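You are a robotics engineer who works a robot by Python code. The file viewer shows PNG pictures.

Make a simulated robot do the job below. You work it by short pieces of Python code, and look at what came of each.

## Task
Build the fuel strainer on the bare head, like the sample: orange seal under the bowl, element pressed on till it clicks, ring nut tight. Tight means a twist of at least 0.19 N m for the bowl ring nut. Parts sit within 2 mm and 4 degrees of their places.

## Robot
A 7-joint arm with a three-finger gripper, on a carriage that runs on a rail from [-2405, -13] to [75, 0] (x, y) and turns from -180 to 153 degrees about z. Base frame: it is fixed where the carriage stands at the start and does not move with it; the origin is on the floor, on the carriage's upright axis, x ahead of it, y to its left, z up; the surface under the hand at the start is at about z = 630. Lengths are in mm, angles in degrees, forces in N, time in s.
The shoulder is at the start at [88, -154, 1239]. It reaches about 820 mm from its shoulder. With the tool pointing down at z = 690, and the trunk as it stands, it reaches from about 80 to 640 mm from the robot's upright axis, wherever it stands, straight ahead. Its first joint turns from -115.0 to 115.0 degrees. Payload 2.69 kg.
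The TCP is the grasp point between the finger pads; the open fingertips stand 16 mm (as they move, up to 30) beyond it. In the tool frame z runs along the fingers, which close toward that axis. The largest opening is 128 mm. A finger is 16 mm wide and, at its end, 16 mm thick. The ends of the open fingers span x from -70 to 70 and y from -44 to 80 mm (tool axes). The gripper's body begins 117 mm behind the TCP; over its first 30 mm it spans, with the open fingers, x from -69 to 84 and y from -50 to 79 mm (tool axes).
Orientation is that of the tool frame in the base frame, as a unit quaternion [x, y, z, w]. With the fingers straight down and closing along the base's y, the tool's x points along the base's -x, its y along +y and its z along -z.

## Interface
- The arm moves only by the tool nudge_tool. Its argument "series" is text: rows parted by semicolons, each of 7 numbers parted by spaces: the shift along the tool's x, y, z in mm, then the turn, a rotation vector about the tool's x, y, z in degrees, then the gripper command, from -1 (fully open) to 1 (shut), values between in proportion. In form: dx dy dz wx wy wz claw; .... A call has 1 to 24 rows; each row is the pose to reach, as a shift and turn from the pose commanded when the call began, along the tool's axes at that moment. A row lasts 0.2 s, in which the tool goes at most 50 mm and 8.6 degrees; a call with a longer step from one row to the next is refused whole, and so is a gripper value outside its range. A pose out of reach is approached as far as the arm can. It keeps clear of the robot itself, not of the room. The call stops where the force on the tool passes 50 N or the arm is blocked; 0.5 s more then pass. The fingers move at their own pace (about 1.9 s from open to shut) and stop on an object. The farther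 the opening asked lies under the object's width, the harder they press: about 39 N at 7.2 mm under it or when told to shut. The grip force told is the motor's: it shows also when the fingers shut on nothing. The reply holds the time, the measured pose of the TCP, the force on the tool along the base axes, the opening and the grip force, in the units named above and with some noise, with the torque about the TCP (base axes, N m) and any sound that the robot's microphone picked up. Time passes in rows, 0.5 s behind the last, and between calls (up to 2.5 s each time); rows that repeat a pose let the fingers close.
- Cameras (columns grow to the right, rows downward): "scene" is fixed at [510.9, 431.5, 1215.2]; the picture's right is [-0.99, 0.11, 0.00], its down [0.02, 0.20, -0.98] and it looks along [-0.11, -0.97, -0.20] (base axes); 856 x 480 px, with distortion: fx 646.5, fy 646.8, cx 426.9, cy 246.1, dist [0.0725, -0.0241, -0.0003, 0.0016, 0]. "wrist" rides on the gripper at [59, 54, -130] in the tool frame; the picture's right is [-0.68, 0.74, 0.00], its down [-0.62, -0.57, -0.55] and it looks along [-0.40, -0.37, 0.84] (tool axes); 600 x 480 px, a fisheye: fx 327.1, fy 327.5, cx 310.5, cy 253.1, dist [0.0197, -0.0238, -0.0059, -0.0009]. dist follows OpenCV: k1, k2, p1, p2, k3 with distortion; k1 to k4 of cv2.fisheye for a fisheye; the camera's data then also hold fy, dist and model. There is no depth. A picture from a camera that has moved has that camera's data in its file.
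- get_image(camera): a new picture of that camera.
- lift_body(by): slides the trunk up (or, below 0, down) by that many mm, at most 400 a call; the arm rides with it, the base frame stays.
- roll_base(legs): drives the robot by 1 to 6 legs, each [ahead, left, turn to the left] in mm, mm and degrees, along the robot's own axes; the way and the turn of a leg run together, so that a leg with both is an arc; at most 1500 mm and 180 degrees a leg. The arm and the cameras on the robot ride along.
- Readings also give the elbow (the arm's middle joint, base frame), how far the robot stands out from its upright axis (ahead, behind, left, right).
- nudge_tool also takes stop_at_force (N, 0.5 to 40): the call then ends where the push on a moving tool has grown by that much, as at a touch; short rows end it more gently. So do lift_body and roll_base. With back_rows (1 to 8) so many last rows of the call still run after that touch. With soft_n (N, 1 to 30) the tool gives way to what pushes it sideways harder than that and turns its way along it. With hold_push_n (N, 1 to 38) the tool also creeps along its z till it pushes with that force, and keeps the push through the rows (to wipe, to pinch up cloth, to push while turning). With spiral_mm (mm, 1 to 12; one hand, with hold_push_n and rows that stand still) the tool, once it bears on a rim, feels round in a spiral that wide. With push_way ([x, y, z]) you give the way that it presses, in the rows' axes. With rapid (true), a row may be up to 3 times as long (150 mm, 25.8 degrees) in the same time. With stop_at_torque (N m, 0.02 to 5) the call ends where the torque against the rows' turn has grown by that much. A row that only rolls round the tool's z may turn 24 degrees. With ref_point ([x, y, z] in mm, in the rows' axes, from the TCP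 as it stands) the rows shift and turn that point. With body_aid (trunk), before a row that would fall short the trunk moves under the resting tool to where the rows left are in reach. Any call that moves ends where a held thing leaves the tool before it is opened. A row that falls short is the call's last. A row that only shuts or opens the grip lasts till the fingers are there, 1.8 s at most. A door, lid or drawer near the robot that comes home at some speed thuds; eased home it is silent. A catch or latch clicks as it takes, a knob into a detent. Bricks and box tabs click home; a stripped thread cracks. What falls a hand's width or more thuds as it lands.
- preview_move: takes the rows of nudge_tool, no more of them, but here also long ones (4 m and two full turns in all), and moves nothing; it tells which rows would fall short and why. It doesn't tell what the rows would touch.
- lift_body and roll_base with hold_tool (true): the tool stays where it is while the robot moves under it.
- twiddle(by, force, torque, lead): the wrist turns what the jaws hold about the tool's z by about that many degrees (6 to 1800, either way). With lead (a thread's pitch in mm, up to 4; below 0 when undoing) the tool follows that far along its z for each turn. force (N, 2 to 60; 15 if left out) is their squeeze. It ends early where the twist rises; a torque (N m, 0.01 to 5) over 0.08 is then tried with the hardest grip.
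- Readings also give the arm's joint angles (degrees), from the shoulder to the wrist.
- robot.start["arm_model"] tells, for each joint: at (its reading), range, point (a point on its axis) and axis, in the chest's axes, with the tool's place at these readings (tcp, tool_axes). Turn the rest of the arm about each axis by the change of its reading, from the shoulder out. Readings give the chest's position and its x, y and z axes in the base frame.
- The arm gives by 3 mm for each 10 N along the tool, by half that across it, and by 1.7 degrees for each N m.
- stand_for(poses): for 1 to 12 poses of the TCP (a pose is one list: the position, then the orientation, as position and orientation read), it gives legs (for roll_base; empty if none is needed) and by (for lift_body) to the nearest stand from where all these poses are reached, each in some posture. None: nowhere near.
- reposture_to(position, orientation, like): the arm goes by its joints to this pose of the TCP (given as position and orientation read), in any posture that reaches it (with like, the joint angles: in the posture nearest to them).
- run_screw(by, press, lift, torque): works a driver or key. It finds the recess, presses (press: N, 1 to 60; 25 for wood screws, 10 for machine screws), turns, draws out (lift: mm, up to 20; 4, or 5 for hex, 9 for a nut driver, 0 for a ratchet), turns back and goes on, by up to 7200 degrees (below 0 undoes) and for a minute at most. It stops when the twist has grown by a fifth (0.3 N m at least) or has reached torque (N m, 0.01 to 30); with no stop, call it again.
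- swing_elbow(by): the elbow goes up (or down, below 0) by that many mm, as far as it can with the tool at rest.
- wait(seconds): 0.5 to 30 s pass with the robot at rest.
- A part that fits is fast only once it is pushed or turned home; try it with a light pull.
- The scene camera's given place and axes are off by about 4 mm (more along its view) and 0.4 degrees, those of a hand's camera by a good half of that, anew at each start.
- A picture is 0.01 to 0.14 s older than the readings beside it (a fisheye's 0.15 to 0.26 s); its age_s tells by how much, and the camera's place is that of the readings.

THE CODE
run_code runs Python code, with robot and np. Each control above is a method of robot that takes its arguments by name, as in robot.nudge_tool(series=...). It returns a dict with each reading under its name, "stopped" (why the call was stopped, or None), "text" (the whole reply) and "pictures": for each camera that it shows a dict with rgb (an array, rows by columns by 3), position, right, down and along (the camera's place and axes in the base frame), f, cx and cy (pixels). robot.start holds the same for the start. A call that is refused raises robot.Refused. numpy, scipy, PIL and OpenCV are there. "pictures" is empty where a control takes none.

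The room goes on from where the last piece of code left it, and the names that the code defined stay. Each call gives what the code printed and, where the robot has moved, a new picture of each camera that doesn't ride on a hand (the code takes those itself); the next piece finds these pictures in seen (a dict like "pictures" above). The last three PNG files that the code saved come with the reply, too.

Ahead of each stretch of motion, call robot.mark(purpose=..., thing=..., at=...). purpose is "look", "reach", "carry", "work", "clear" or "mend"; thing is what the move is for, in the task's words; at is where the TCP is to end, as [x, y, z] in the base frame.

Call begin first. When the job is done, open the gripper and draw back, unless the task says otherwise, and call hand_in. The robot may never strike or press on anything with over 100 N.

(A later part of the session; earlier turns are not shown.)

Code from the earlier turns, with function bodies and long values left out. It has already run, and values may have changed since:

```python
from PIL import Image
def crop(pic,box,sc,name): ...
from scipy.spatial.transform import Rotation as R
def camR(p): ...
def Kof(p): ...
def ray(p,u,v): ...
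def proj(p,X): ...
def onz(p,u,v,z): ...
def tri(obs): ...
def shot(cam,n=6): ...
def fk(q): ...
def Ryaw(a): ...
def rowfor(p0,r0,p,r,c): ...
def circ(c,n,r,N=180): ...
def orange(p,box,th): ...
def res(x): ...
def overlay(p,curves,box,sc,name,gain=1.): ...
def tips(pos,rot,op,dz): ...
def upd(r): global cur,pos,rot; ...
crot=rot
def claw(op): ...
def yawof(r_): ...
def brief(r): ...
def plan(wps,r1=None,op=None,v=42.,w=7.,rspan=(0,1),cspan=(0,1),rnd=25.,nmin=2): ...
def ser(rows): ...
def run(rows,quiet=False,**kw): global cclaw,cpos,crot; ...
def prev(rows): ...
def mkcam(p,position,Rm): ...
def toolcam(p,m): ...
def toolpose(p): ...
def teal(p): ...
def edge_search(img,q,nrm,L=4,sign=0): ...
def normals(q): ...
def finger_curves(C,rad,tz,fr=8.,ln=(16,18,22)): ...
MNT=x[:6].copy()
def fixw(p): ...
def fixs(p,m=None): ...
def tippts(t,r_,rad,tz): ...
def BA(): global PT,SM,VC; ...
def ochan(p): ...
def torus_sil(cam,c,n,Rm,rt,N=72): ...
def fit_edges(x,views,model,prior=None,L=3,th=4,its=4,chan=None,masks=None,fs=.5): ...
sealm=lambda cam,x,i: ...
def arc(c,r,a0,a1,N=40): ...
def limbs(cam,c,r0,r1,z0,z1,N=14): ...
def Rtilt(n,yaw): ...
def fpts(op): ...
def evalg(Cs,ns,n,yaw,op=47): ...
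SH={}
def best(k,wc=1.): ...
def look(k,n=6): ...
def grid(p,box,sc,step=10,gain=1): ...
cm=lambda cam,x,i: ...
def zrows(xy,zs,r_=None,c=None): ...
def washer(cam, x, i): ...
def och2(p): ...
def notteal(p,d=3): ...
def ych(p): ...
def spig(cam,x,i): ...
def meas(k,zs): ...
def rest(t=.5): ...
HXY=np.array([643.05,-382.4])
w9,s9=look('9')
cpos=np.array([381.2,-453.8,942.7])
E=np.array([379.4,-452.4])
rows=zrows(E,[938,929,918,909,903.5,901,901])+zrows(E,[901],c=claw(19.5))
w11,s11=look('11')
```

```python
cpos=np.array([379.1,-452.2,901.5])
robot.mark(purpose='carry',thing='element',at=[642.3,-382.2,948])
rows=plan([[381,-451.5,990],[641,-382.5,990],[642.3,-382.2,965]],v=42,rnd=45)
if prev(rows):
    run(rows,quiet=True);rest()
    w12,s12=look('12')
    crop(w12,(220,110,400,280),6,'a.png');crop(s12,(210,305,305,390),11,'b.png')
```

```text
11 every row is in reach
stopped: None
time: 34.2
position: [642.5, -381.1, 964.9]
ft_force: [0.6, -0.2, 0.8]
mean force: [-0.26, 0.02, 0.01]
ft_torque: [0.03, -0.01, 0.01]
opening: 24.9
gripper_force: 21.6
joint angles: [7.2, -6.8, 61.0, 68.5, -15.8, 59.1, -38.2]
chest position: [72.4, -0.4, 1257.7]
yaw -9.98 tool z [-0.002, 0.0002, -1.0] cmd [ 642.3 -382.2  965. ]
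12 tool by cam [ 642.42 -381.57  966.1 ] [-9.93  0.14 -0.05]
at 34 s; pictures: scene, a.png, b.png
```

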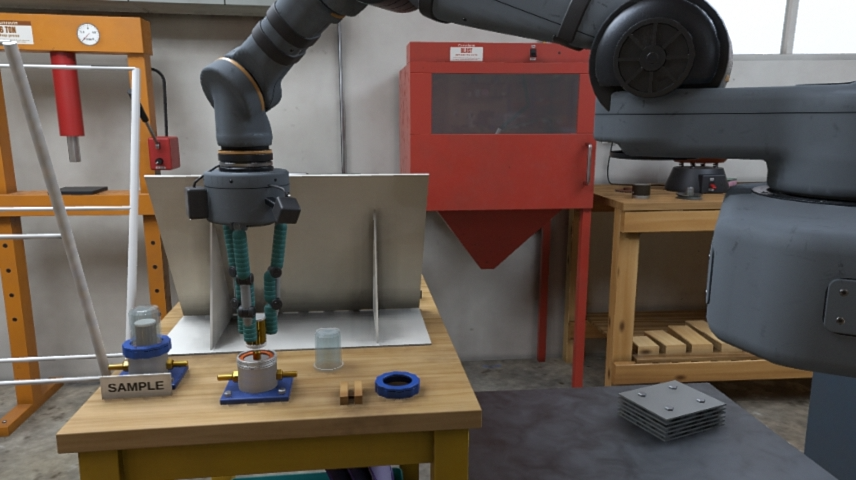

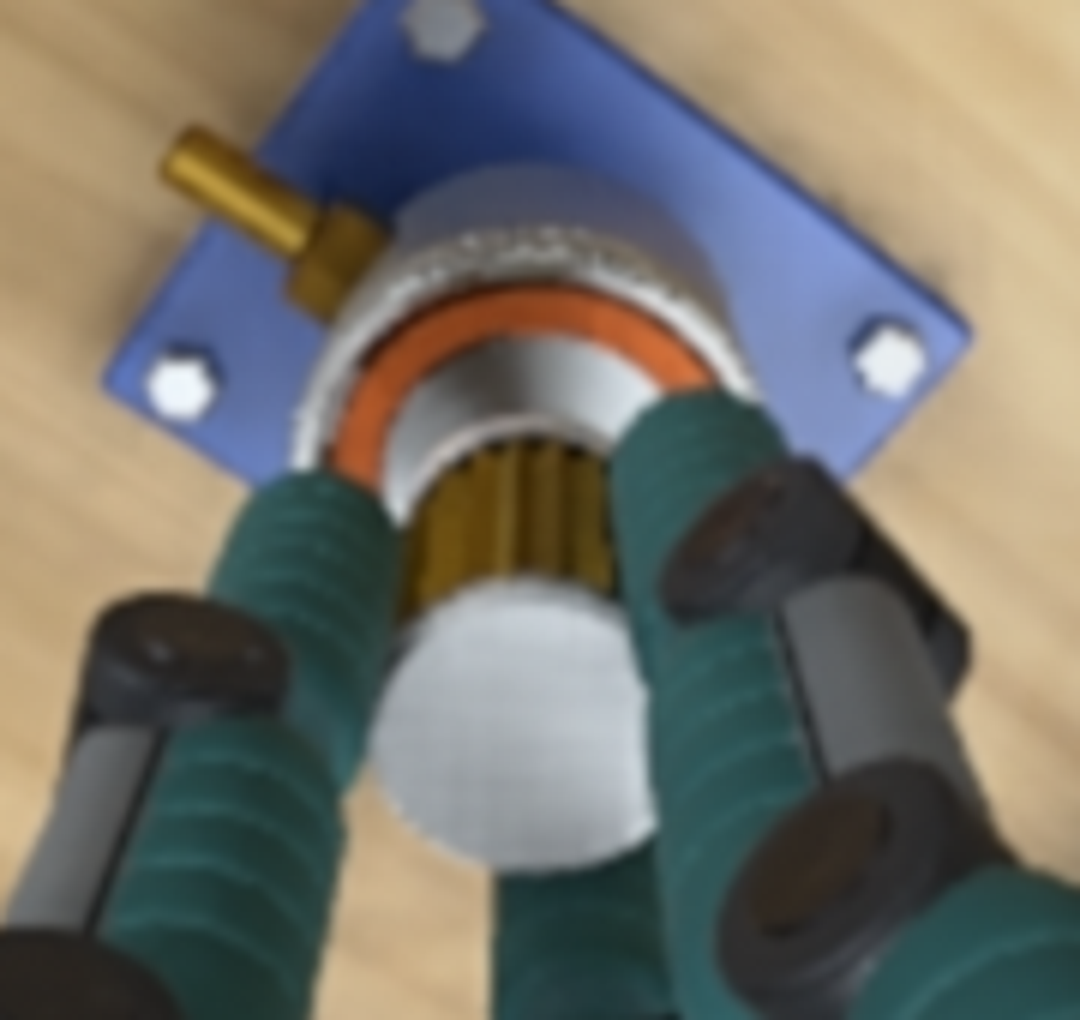

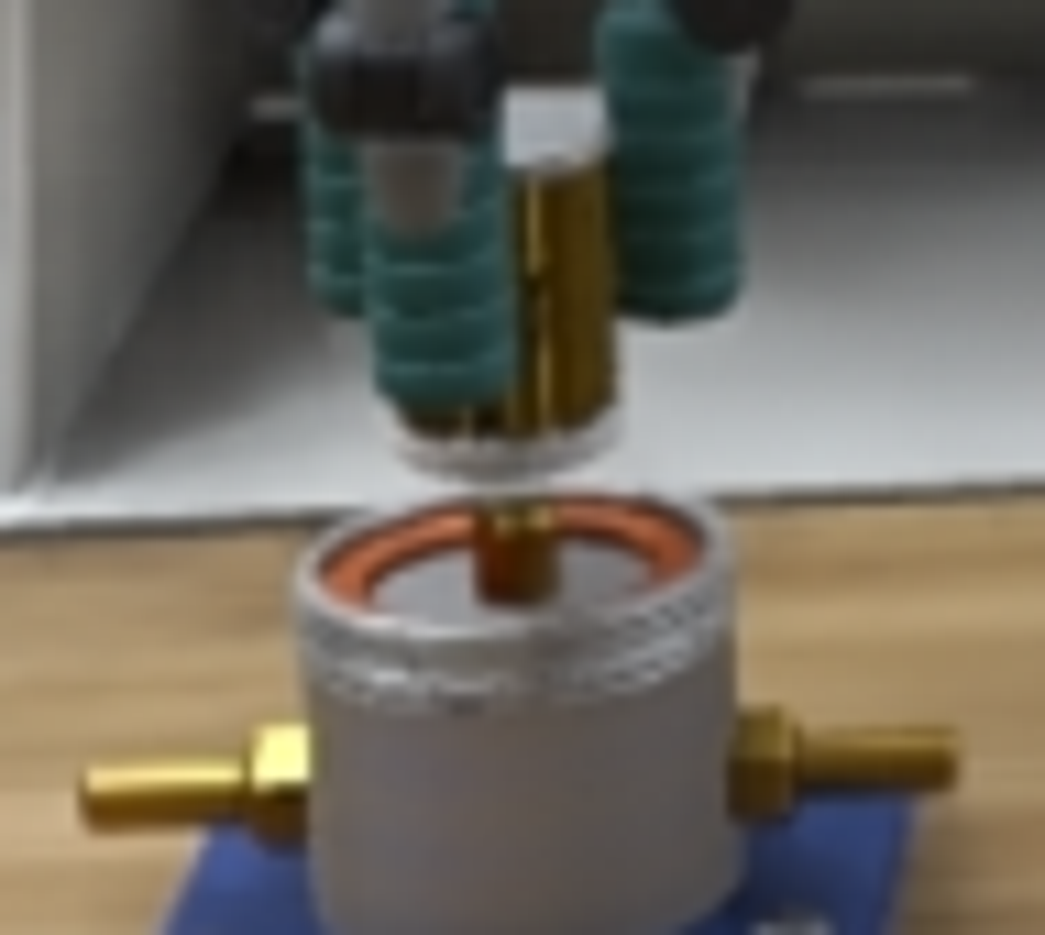

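```python
tc=toolcam(SH['12']['W'],MNT)
for z in(95,96,97): 
    a,b=onz(tc,249.5,174,z),onz(tc,368.2,169.8,z);print(z,(a+b)/2,crot.apply(b-a))
def bang(cam,x): return np.degrees(np.arctan2(cam['position'][1]-x[1],cam['position'][0]-x[0]))
def lum(p): return p['rgb'].astype(float).mean(2)
# inner edge of rim (near side) as in view 9, and the seal's inner edge
def rimm(cam,x,i):
    b=bang(cam,x);return [arc(x[:3],x[3],b-75,b+45,40)]
xr=fit_edges([0,0,55.5,22.2],[tc],rimm,prior=lambda x:[(x[2]-55.5)*10,(x[3]-22.1)*10],chan=ych,masks=[notteal(tc)],L=2)
def elm(cam,x,i):
    b=bang(cam,x);return [arc(x[:3],x[3],b+110,b+280,40),arc([x[0],x[1],x[2]+2.5],x[3],b-60,b+35,30),arc([x[4],x[5],41.5],x[3],b-60,b+35,30)]
xe=fit_edges([0,0,4,12.9,0,0],[tc],elm,prior=lambda x:[(x[2]-3.8)*3],masks=None,L=2)
overlay(tc,rimm(tc,xr,0)+elm(tc,xe,0)+[arc([0.3,0.5,55.5],22.1,0,360,90)],(255,135,365,260),8,'a.png');
# reference: view 9, where the whole rim shows
t9=toolcam(SH['9']['W'],MNT)
fit_edges([0,0,41.5,22.2],[t9],lambda cam,x,i:[arc(x[:3],x[3],0,360,90)],prior=lambda x:[(x[2]-41.5)*10],chan=ych,masks=[notteal(t9)],L=2)
fit_edges([0,0,41.5,22.2],[t9],rimm,prior=lambda x:[(x[2]-41.5)*10,(x[3]-22.1)*10],chan=ych,masks=[notteal(t9)],L=2)
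fit_edges([0,0,35.8,4.7,11],[t9],spig,prior=lambda x:[(x[2]-35.8)*10],chan=ych,L=4,its=6)
```

```text
95 [ 0.11 -0.14 95.  ] [66.44 54.65  0.  ]
96 [-0.14 -0.38 96.  ] [66.74 54.9   0.  ]
97 [-0.39 -0.62 97.  ] [67.03 55.14  0.  ]
fit [0.877, 0.383, 55.5, 22.099] rms 0.36 42
fit [0.637, 0.527, 3.789, 12.397, -0.394, -0.434] rms 0.57 100
fit [0.033, 0.148, 41.5, 22.305] rms 0.32 76
fit [0.118, 0.359, 41.498, 22.117] rms 0.21 41
fit [-0.059, 0.093, 35.8, 4.87, 10.923] rms 0.16 53
at 34 s; pictures: a.png
```

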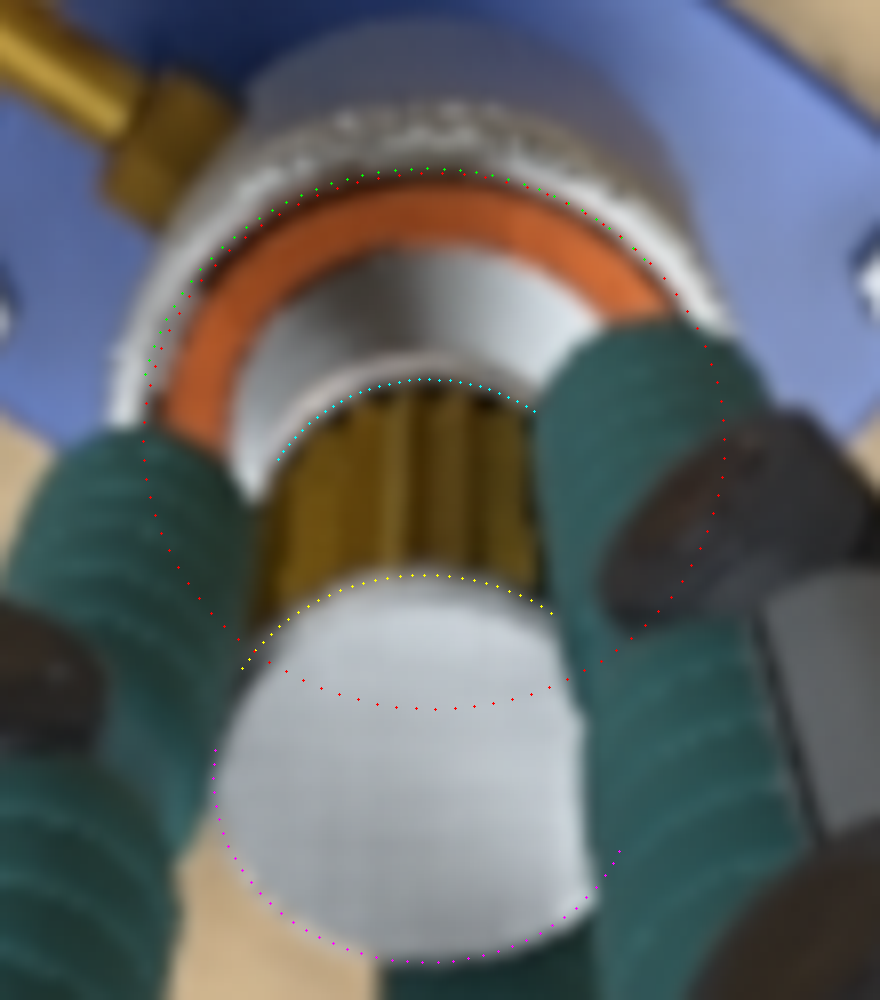

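```python
HXY=np.array([642.05,-382.5])
robot.mark(purpose='carry',thing='element',at=[*HXY,947])
rows=zrows(HXY,[963,961,959.5,958.2,957,955.8,954.6,953.4,952.2,951,950,949,948,947,946,945,944])
run(rows,stop_at_force=6);cpos[:2]=HXY
w13,s13=look('13')
crop(w13,(220,110,400,280),6,'a.png');crop(s13,(210,305,305,390),11,'b.png')
```

```text
stopped: stopped in row 10: the force on the tool changed by as much as was asked; the commanded pose now lies on the row's line, as far along as the tool got
time: 36.8
position: [641.9, -382.2, 956.4]
ft_force: [1.0, 1.5, 0.9]
ft_torque: [0.0, -0.04, -0.02]
opening: 24.9
gripper_force: 22.1
joint angles: [7.4, -6.8, 61.9, 69.2, -14.9, 56.9, -37.8]
joints allow a turn about the tool's z of: [220.0, -130.0]
chest position: [72.4, -0.2, 1257.7]
stopped in row 10: the force on the tool changed by as much as was asked; the commanded pose now lies on the row's line, as far along as the tool got
yaw -9.98 tool z [0.0062, 0.0015, -1.0] cmd [ 641.9 -382.2  956.4]
13 tool by cam [ 642.1  -382.05  956.18] [-9.86 -0.2   0.03]
at 37 s; pictures: scene, a.png, b.png
```

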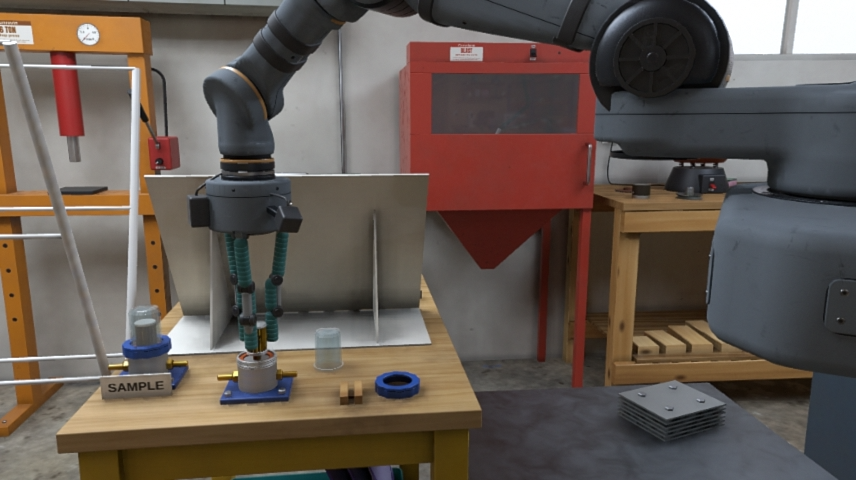

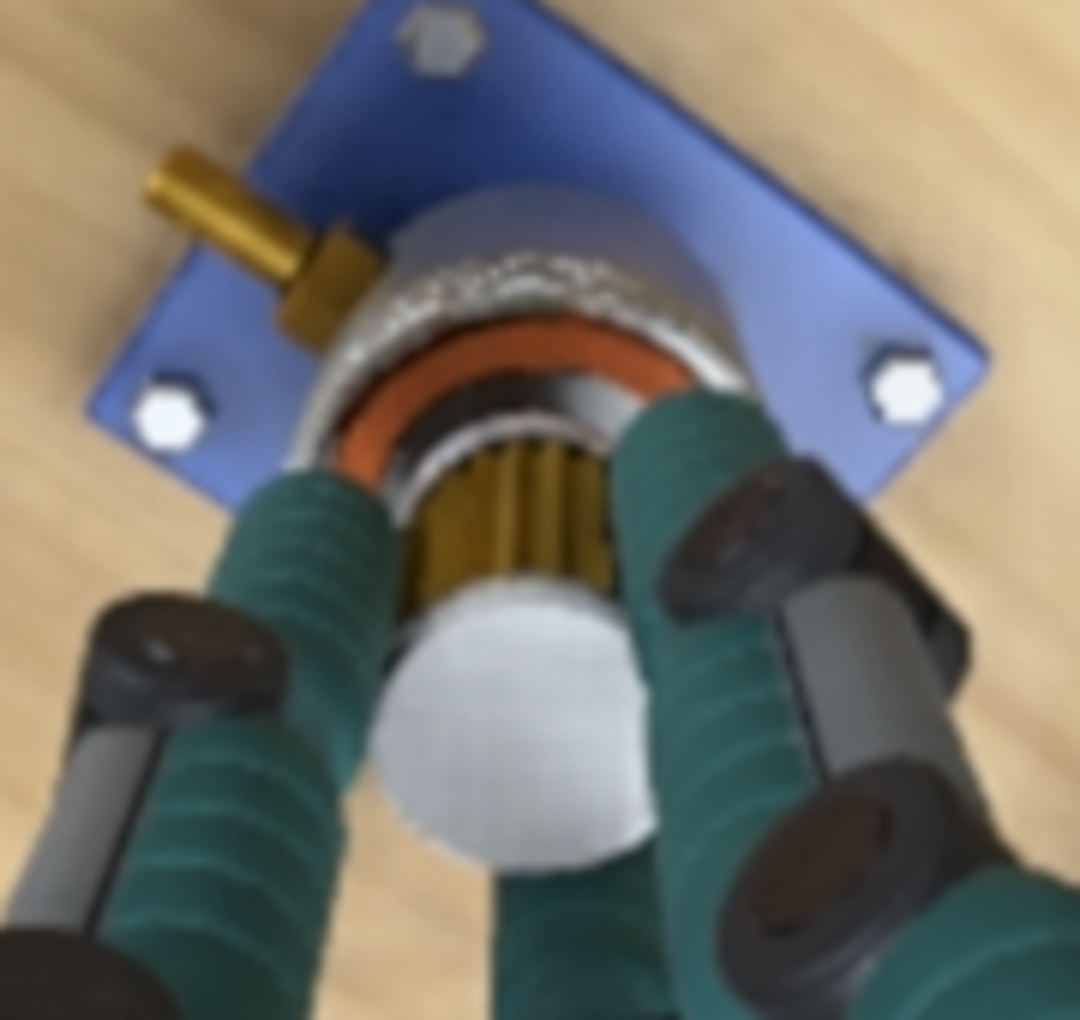

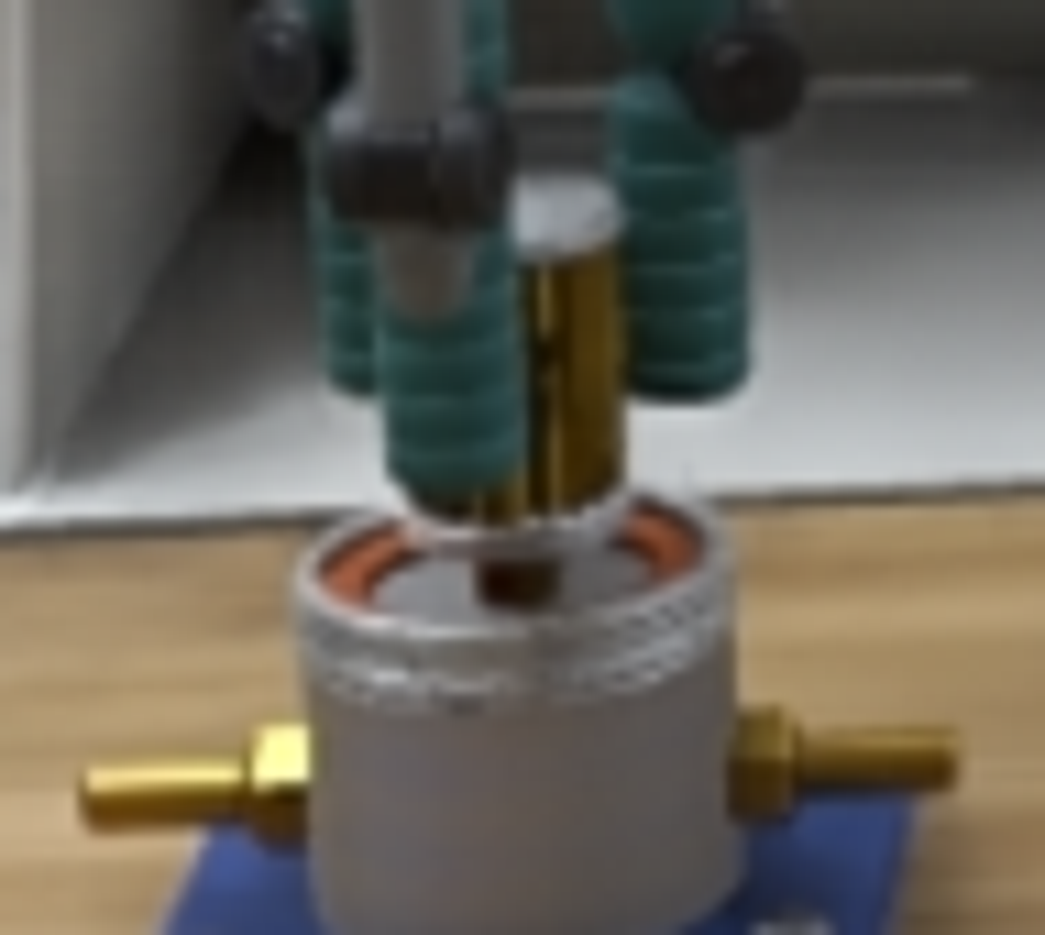

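```python
tc=toolcam(SH['13']['W'],MNT)
xr=fit_edges([0,0,46.3,22.2],[tc],rimm,prior=lambda x:[(x[2]-46.3)*10,(x[3]-22.1)*10],chan=ych,masks=[notteal(tc)],L=2)
a,b=onz(tc,220+167/6-.5,110+417/6-.5,85.8),onz(tc,220+908/6-.5,110+392/6-.5,85.8);print((a+b)/2,crot.apply(b-a))
i1=overlay(tc,rimm(tc,xr,0)+[arc([0.4,0.4,41.5],12.8,-30,100,30),arc([0.4,0.4,4],12.8,0,360,60)],(265,150,355,260),8,None)
Image.fromarray(i1).save('a.png')
Image.fromarray(np.hstack([grid(SH[k]['S'],(236,335,278,372),16) for k in('12','13')])).save('b.png')
```

```text
fit [1.047, 0.35, 46.302, 22.086] rms 0.73 38
[-0.44 -0.35 85.8 ] [66.87 54.85  0.  ]
at 37 s; pictures: a.png, b.png
```

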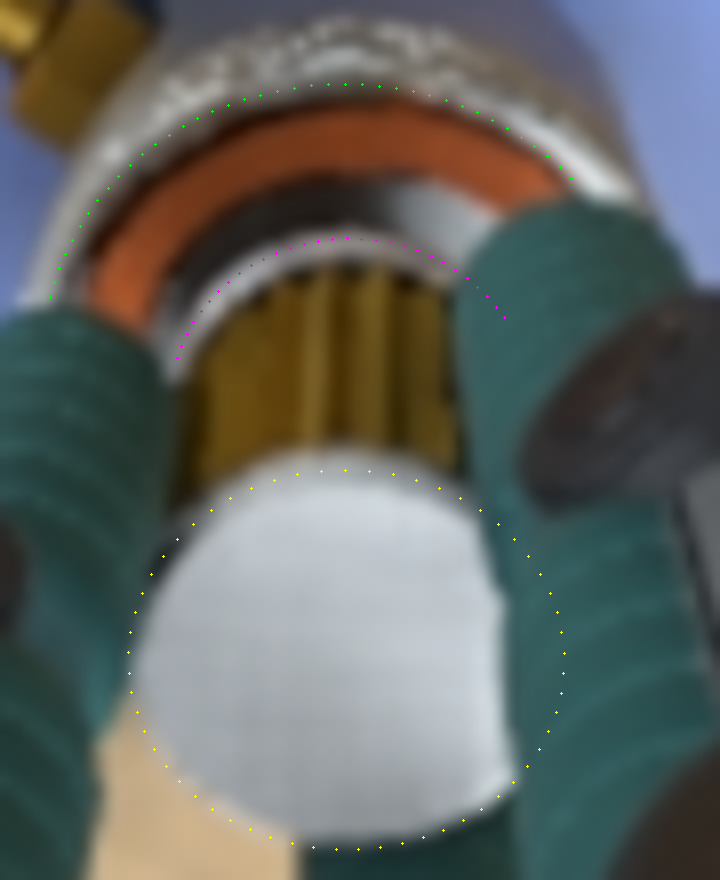

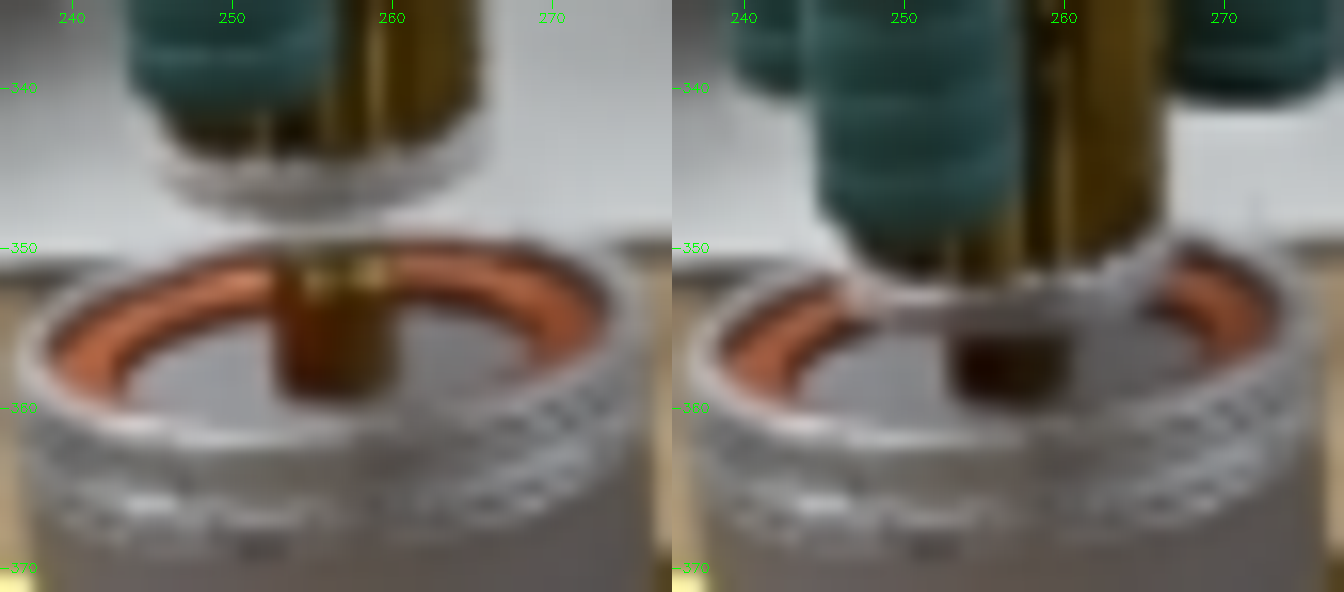

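```python
robot.mark(purpose='work',thing='element',at=[*HXY,947])
rows=zrows(HXY,[cpos[2]]*10,c=claw(17))
r=run(rows,hold_push_n=22,spiral_mm=2)
w14,s14=look('14')
crop(w14,(220,110,400,280),6,'a.png');crop(s14,(210,305,305,390),11,'b.png')
```

```text
stopped: stopped in row 3: it sank and bears again, or is held from two sides; the commanded pose is now the measured one
time: 39.2
position: [642.3, -381.8, 946.4]
ft_force: [-4.5, 3.2, 4.9]
mean force: [-1.17, 1.34, 21.22]
ft_torque: [0.0, -0.02, 0.01]
opening: 24.4
gripper_force: 37.4
joint angles: [7.1, -6.5, 64.0, 66.8, -15.2, 57.8, -38.0]
joints allow a turn about the tool's z of: [220.0, -130.0]
the tool went since the first touch: [0.8, 0.2, -8.5]
chest position: [71.6, 0.5, 1258.1]
heard: snap
stopped in row 3: it sank and bears again, or is held from two sides; the commanded pose is now the measured one
yaw -9.98 tool z [-0.0035, 0.0063, -1.0] cmd [ 642.3 -381.8  946.4]
14 tool by cam [ 641.44 -381.51  947.94] [-9.99  0.15  0.22]
at 39 s; pictures: scene, a.png, b.png
```

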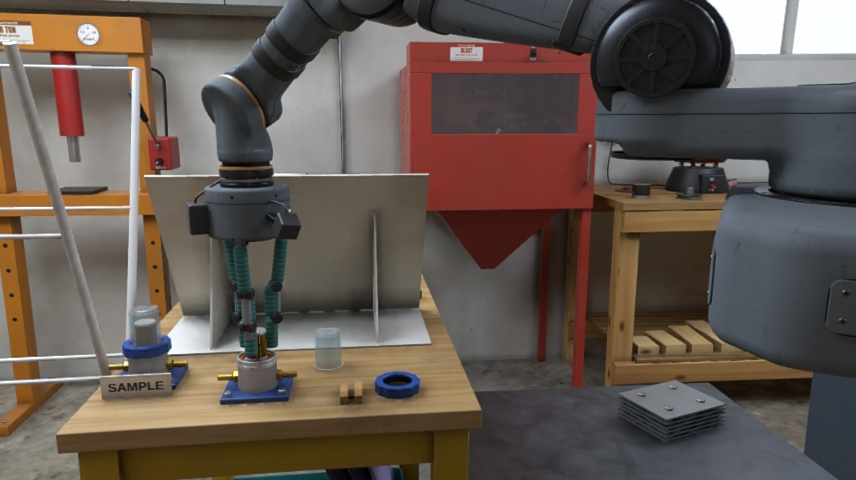

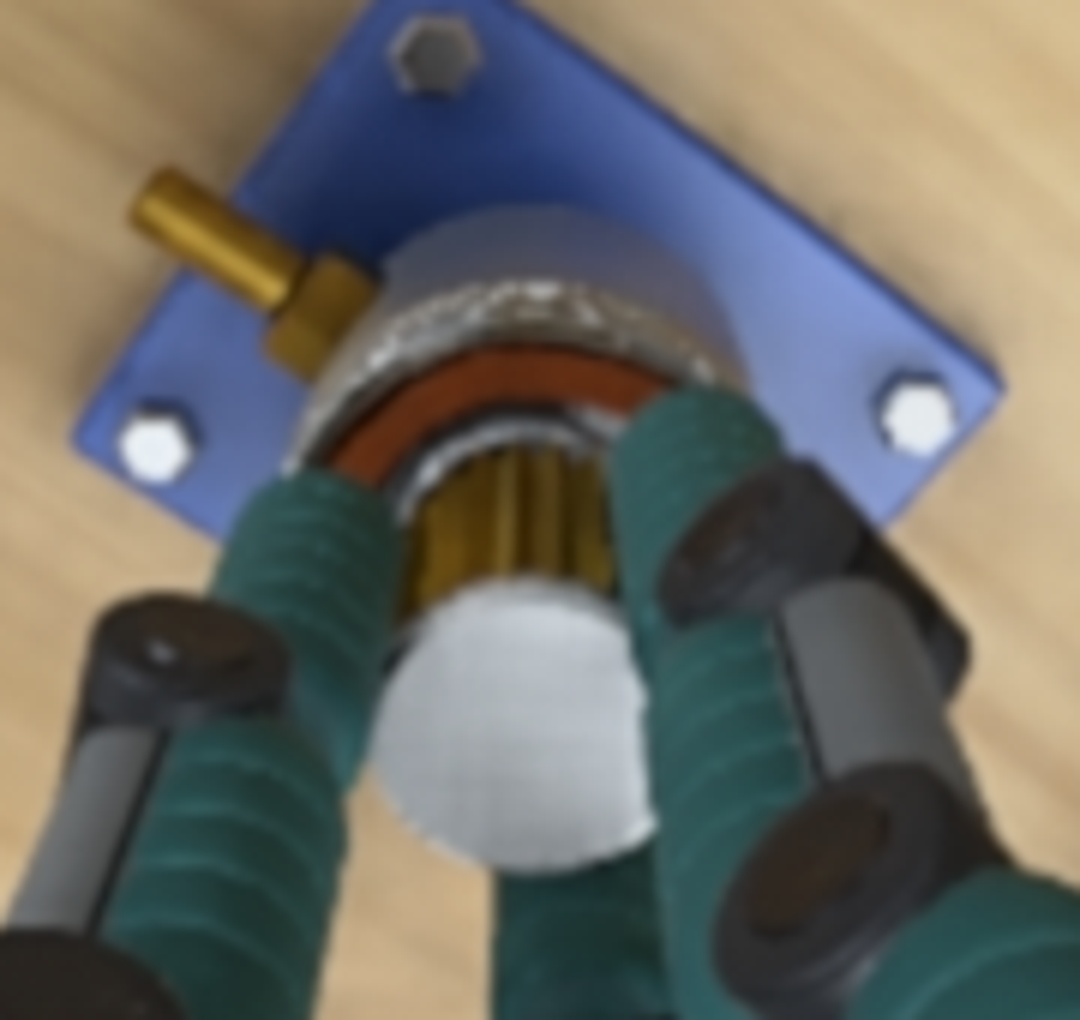

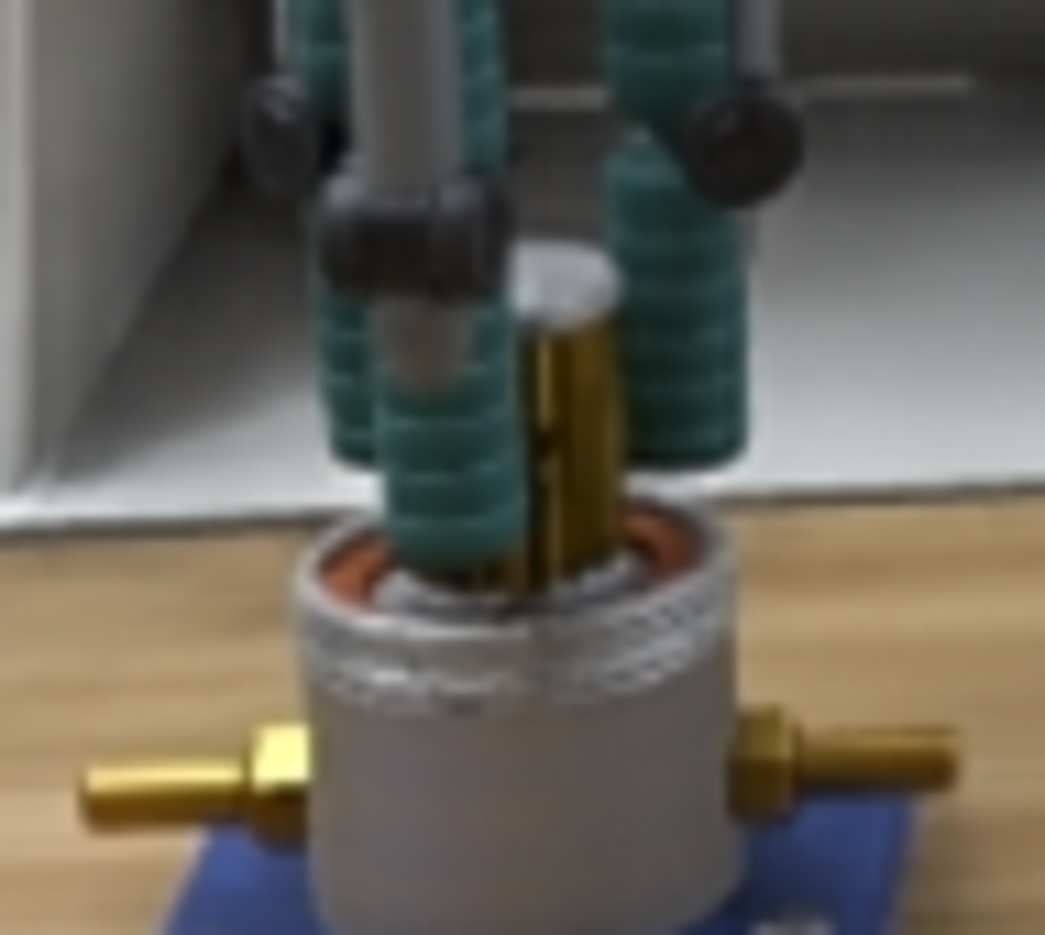

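```python
crot=R.from_quat([rot.as_quat(),SH['14']['R'].as_quat(),crot.as_quat()]).mean()
cpos=np.array([642.1,-381.9,947.0])
robot.mark(purpose='work',thing='element',at=[641.7,-381.6,948])
rows=zrows((641.7,-381.6),[948,948.8,949.4,949.4])
r=run(rows)
```

```text
stopped: None
time: 40.1
position: [642.3, -381.8, 946.4]
ft_force: [-2.0, 2.3, -1.4]
ft_torque: [-0.07, -0.1, -0.03]
opening: 24.4
gripper_force: 37.6
joint angles: [7.1, -6.6, 63.7, 67.4, -15.1, 57.4, -37.9]
joints allow a turn about the tool's z of: [220.0, -130.0]
chest position: [72.0, 0.4, 1258.7]
yaw -9.98 tool z [-0.0036, 0.0043, -1.0] cmd [ 641.7 -381.6  949.4]
at 40 s; pictures: scene
```

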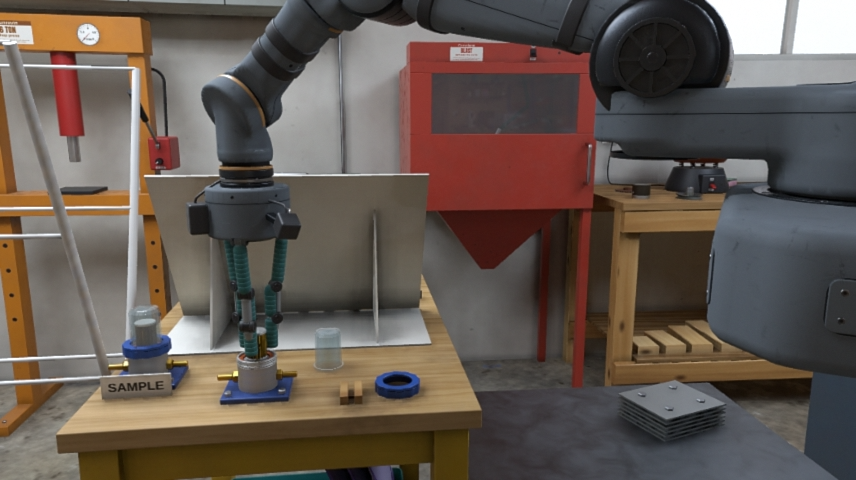

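```python
rows=zrows((641.5,-381.3),[950.1,950.6,950.6,950.6])
r=run(rows)
```

```text
stopped: None
time: 41.0
position: [642.3, -381.8, 946.4]
ft_force: [-2.4, 1.7, -4.3]
mean force: [-2.22, 2.36, -4.54]
ft_torque: [-0.04, -0.05, -0.01]
opening: 24.4
gripper_force: 37.3
joint angles: [7.2, -6.6, 63.7, 67.6, -15.1, 57.3, -37.8]
joints allow a turn about the tool's z of: [220.0, -130.0]
chest position: [72.2, 0.2, 1258.7]
yaw -9.98 tool z [-0.0036, 0.0043, -1.0] cmd [ 641.5 -381.3  950.6]
at 41 s; pictures: scene
```

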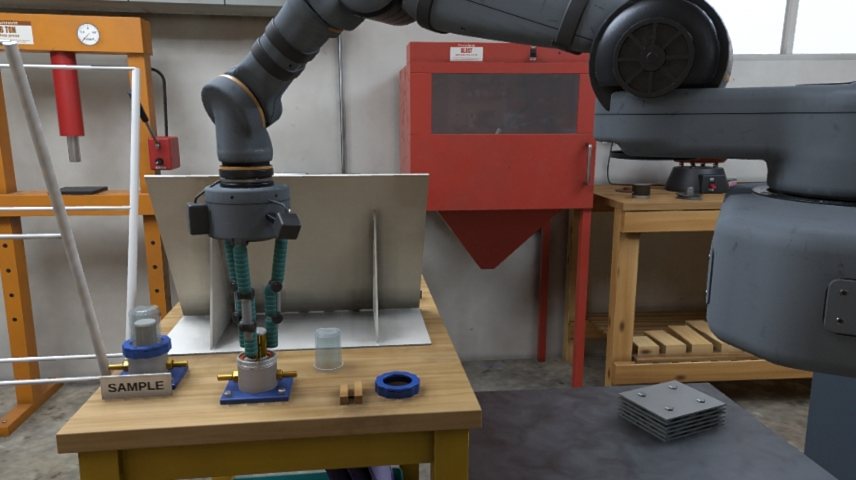

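```python
cpos=np.array([642.2,-382.0,948.5])
robot.mark(purpose='clear',thing='element',at=[642,-382,990])
run(zrows((642,-381.8),[947.4])+zrows((642,-381.8),[947.4],c=claw(38)),quiet=True)
B=np.array([554.6,-457.5])
robot.mark(purpose='reach',thing='bowl',at=[*B,910])
rows=plan([[642,-381.8,1002],[556,-456,1002],[*B,956]],Ryaw(-10),op=54,v=28,rnd=25,cspan=(0,.5))
if prev(rows):
    run(rows,quiet=True);rest()
    w15,s15=look('15')
    cur_=[arc([*B,860],21.3,0,360,60),arc([*B,863],21.3,0,360,60),arc([*B,909],18.7,0,360,60)]
    overlay(w15,cur_,(240,120,380,260),7,'a.png');crop(s15,(220,290,380,400),7,'b.png')
```

```text
10 every row is in reach
stopped: None
time: 44.8
position: [556.6, -458.1, 955.3]
ft_force: [0.5, -0.1, -0.3]
mean force: [-0.17, 0.03, 0.01]
ft_torque: [0.03, -0.02, 0.02]
opening: 53.9
gripper_force: 0.2
joint angles: [15.3, -3.7, 58.9, 76.4, -14.1, 52.6, -47.2]
chest position: [72.1, 0.1, 1258.8]
yaw -10.1 tool z [-0.0038, 0.0023, -1.0] cmd [ 554.6 -457.5  956. ]
15 tool by cam [ 554.36 -457.39  956.59] [-9.98  0.47  0.03]
at 45 s; pictures: scene, a.png, b.png
```

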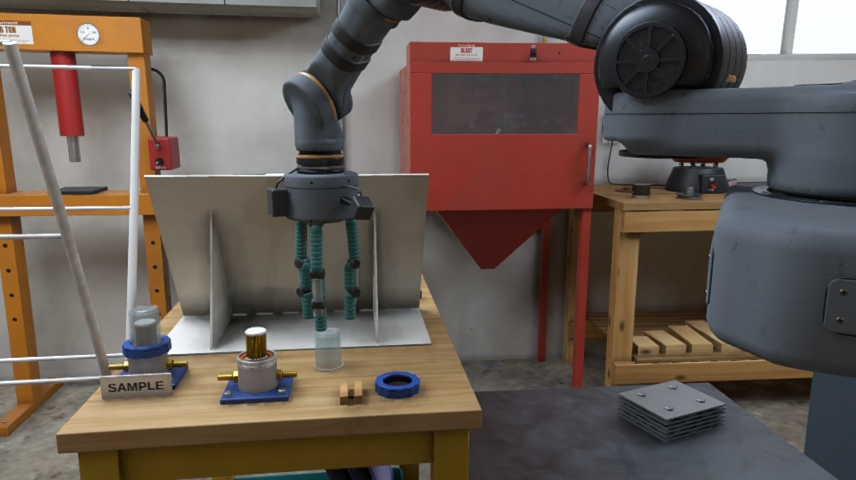

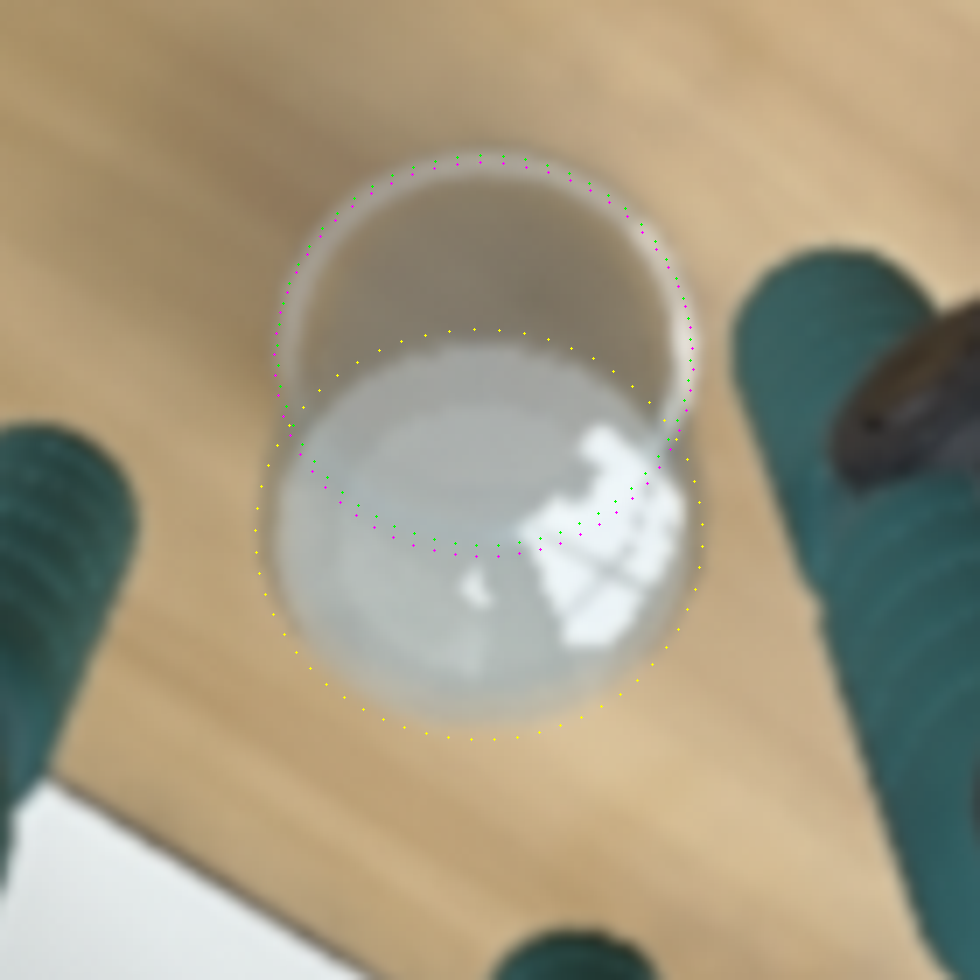

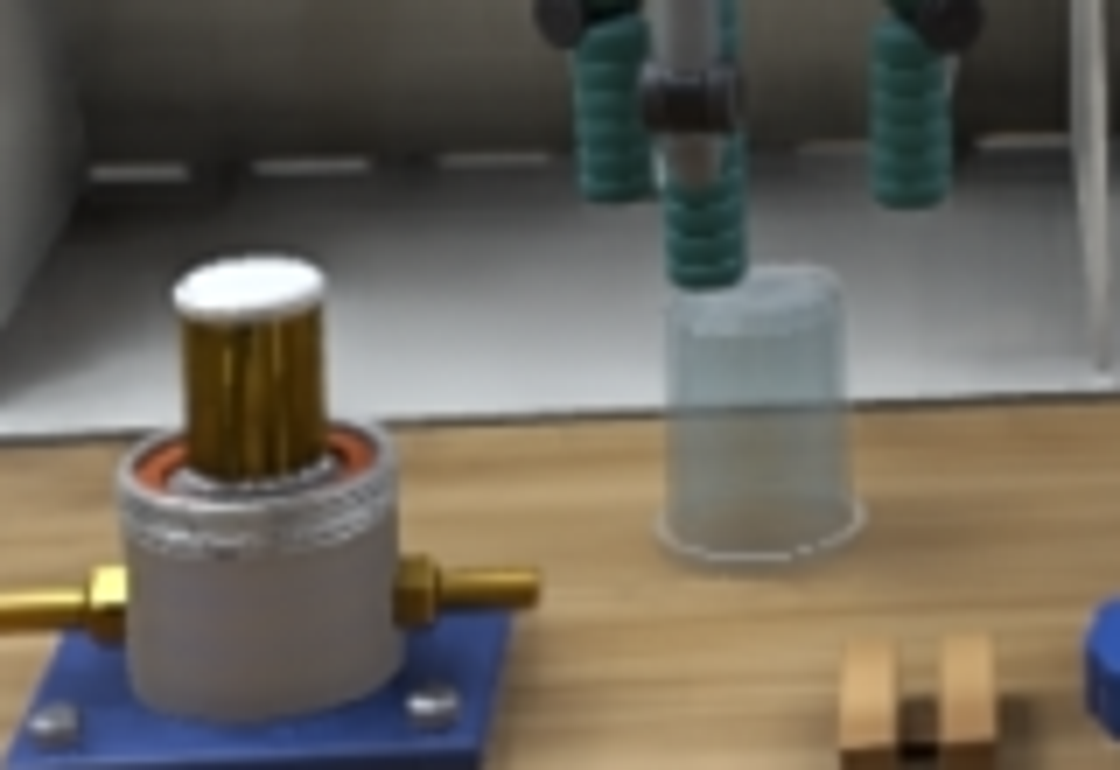

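```python
tc=toolcam(SH['15']['W'],MNT)
def flg(cam,x,i):
    b=bang(cam,x);return [arc(x[:3],x[3],b-100,b+100,60)]
xb=fit_edges([0.5,0.5,93,21.6],[tc],flg,prior=lambda x:[(x[2]-93)*10],chan=ych,L=2)
_,t15,r15=best('15');r15=R.from_quat([rot.as_quat(),SH['15']['R'].as_quat()]).mean()
Bw=t15+r15.apply(xb[:3]);print(t15,Bw)
cpos=t15.copy();crot=R.from_quat([r15.as_quat()]*3+[crot.as_quat()]).mean()
B=Bw[:2];assert np.linalg.norm(B-[554.6,-457.5])<2.5
robot.mark(purpose='reach',thing='bowl',at=[*B,910])
rows=zrows(B,[951,941,929,918,912,910,910],Ryaw(-10))+zrows(B,[910],Ryaw(-10),c=claw(31.5))
run(rows)
w16,s16=look('16')
crop(w16,(220,130,400,280),6,'a.png');crop(s16,(280,290,375,380),11,'b.png')
```

```text
fit [0.825, 0.841, 93.0, 21.395] rms 0.15 61
[ 555.19 -457.66  955.96] [ 553.97 -456.49  862.97]
stopped: None
time: 47.3
position: [555.1, -456.7, 910.4]
ft_force: [0.1, -0.3, 0.6]
mean force: [-0.06, -0.07, -0.26]
ft_torque: [0.02, 0.03, -0.02]
opening: 36.4
gripper_force: 22.7
joint angles: [15.3, -3.4, 64.8, 76.1, -11.6, 45.5, -45.8]
joints allow a turn about the tool's z of: [230.0, -130.0]
chest position: [72.1, 0.1, 1258.8]
yaw -9.98 tool z [0.0003, 0.004, -1.0] cmd [ 553.97 -456.49  910.  ]
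16 tool by cam [ 554.37 -456.55  910.66] [-10.01   0.09   0.04]
at 47 s; pictures: scene, a.png, b.png
```

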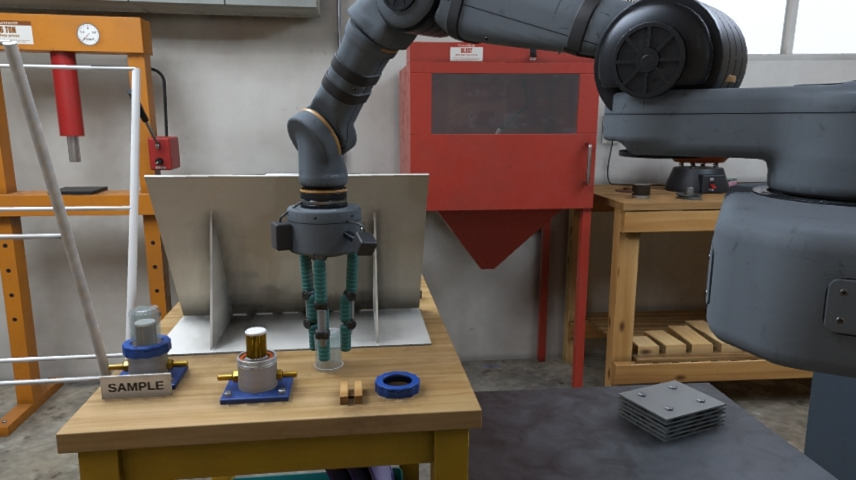

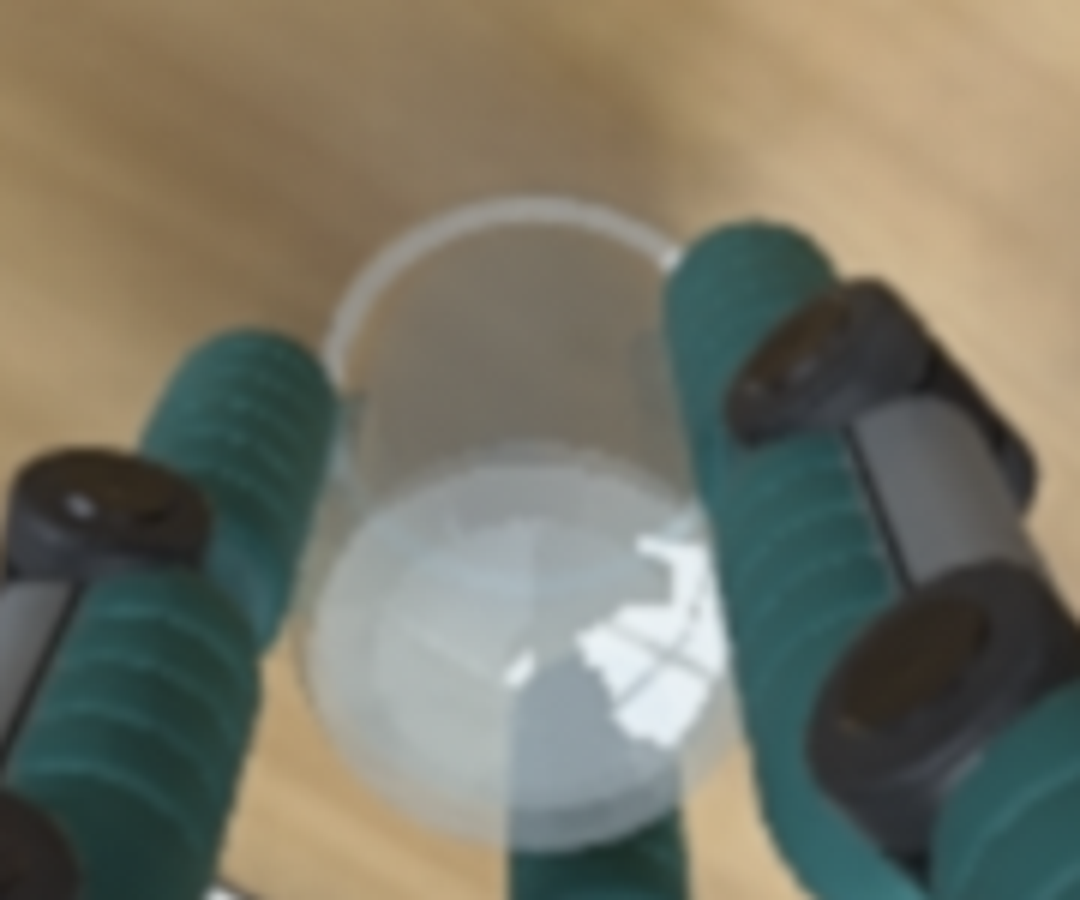

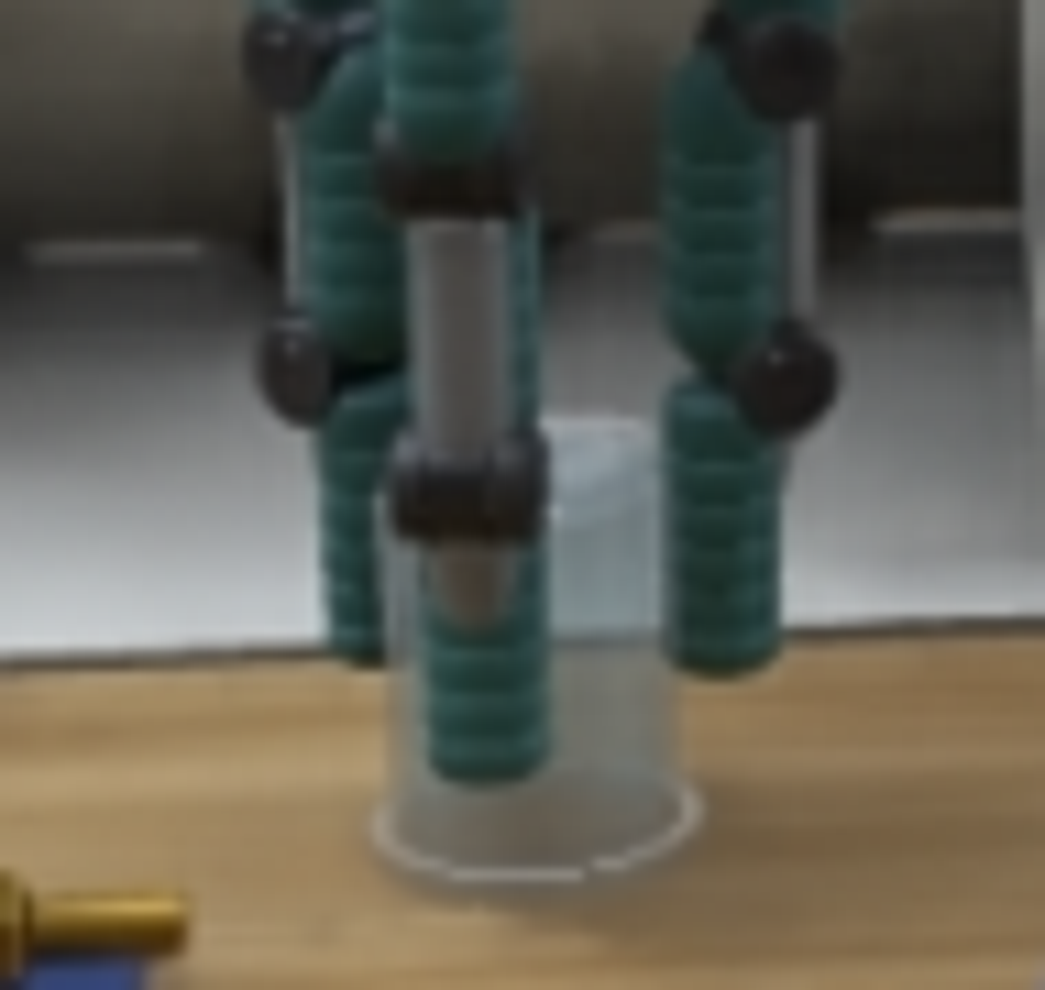

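```python
cpos=np.array([554.4,-456.6,910.3])
HXY=np.array([642.1,-382.0])
robot.mark(purpose='carry',thing='bowl',at=[*HXY,958])
rows=plan([[556,-455,1020],[*HXY,1020],[*HXY,1001]],v=30,rnd=50)
if prev(rows):
    run(rows,quiet=True);rest()
    w17,s17=look('17')
    tc=toolcam(SH['17']['W'],MNT)
    xb=fit_edges([0.5,0.5,47.4,21.4],[tc],lambda cam,x,i:[arc(x[:3],x[3],-35,85,50)],prior=lambda x:[(x[2]-47.4)*10,(x[3]-21.35)*10],chan=ych,L=2)
    overlay(tc,[arc([xb[0],xb[1],91.2],22.3,0,360,90),arc([xb[0],xb[1],57.6],12.8,0,360,60),arc(xb[:3],xb[3],-35,85,30)],(245,115,375,255),7,'a.png');crop(s17,(210,280,305,380),10,'b.png')
```

```text
10 every row is in reach
stopped: None
time: 50.2
position: [641.9, -380.9, 1002.9]
ft_force: [0.0, -0.3, -0.6]
mean force: [-0.13, 0.3, -0.13]
ft_torque: [0.02, -0.02, 0.01]
opening: 36.4
gripper_force: 23.0
joint angles: [7.1, -6.5, 56.5, 68.8, -17.2, 64.2, -39.9]
chest position: [72.1, 0.2, 1258.8]
yaw -9.98 tool z [0.0003, 0.004, -1.0] cmd [ 642.1 -382.  1001. ]
17 tool by cam [ 641.61 -380.34 1002.42] [-10.    -0.12   0.21]
fit [0.484, 0.74, 47.401, 21.344] rms 0.76 52
at 50 s; pictures: scene, a.png, b.png
```

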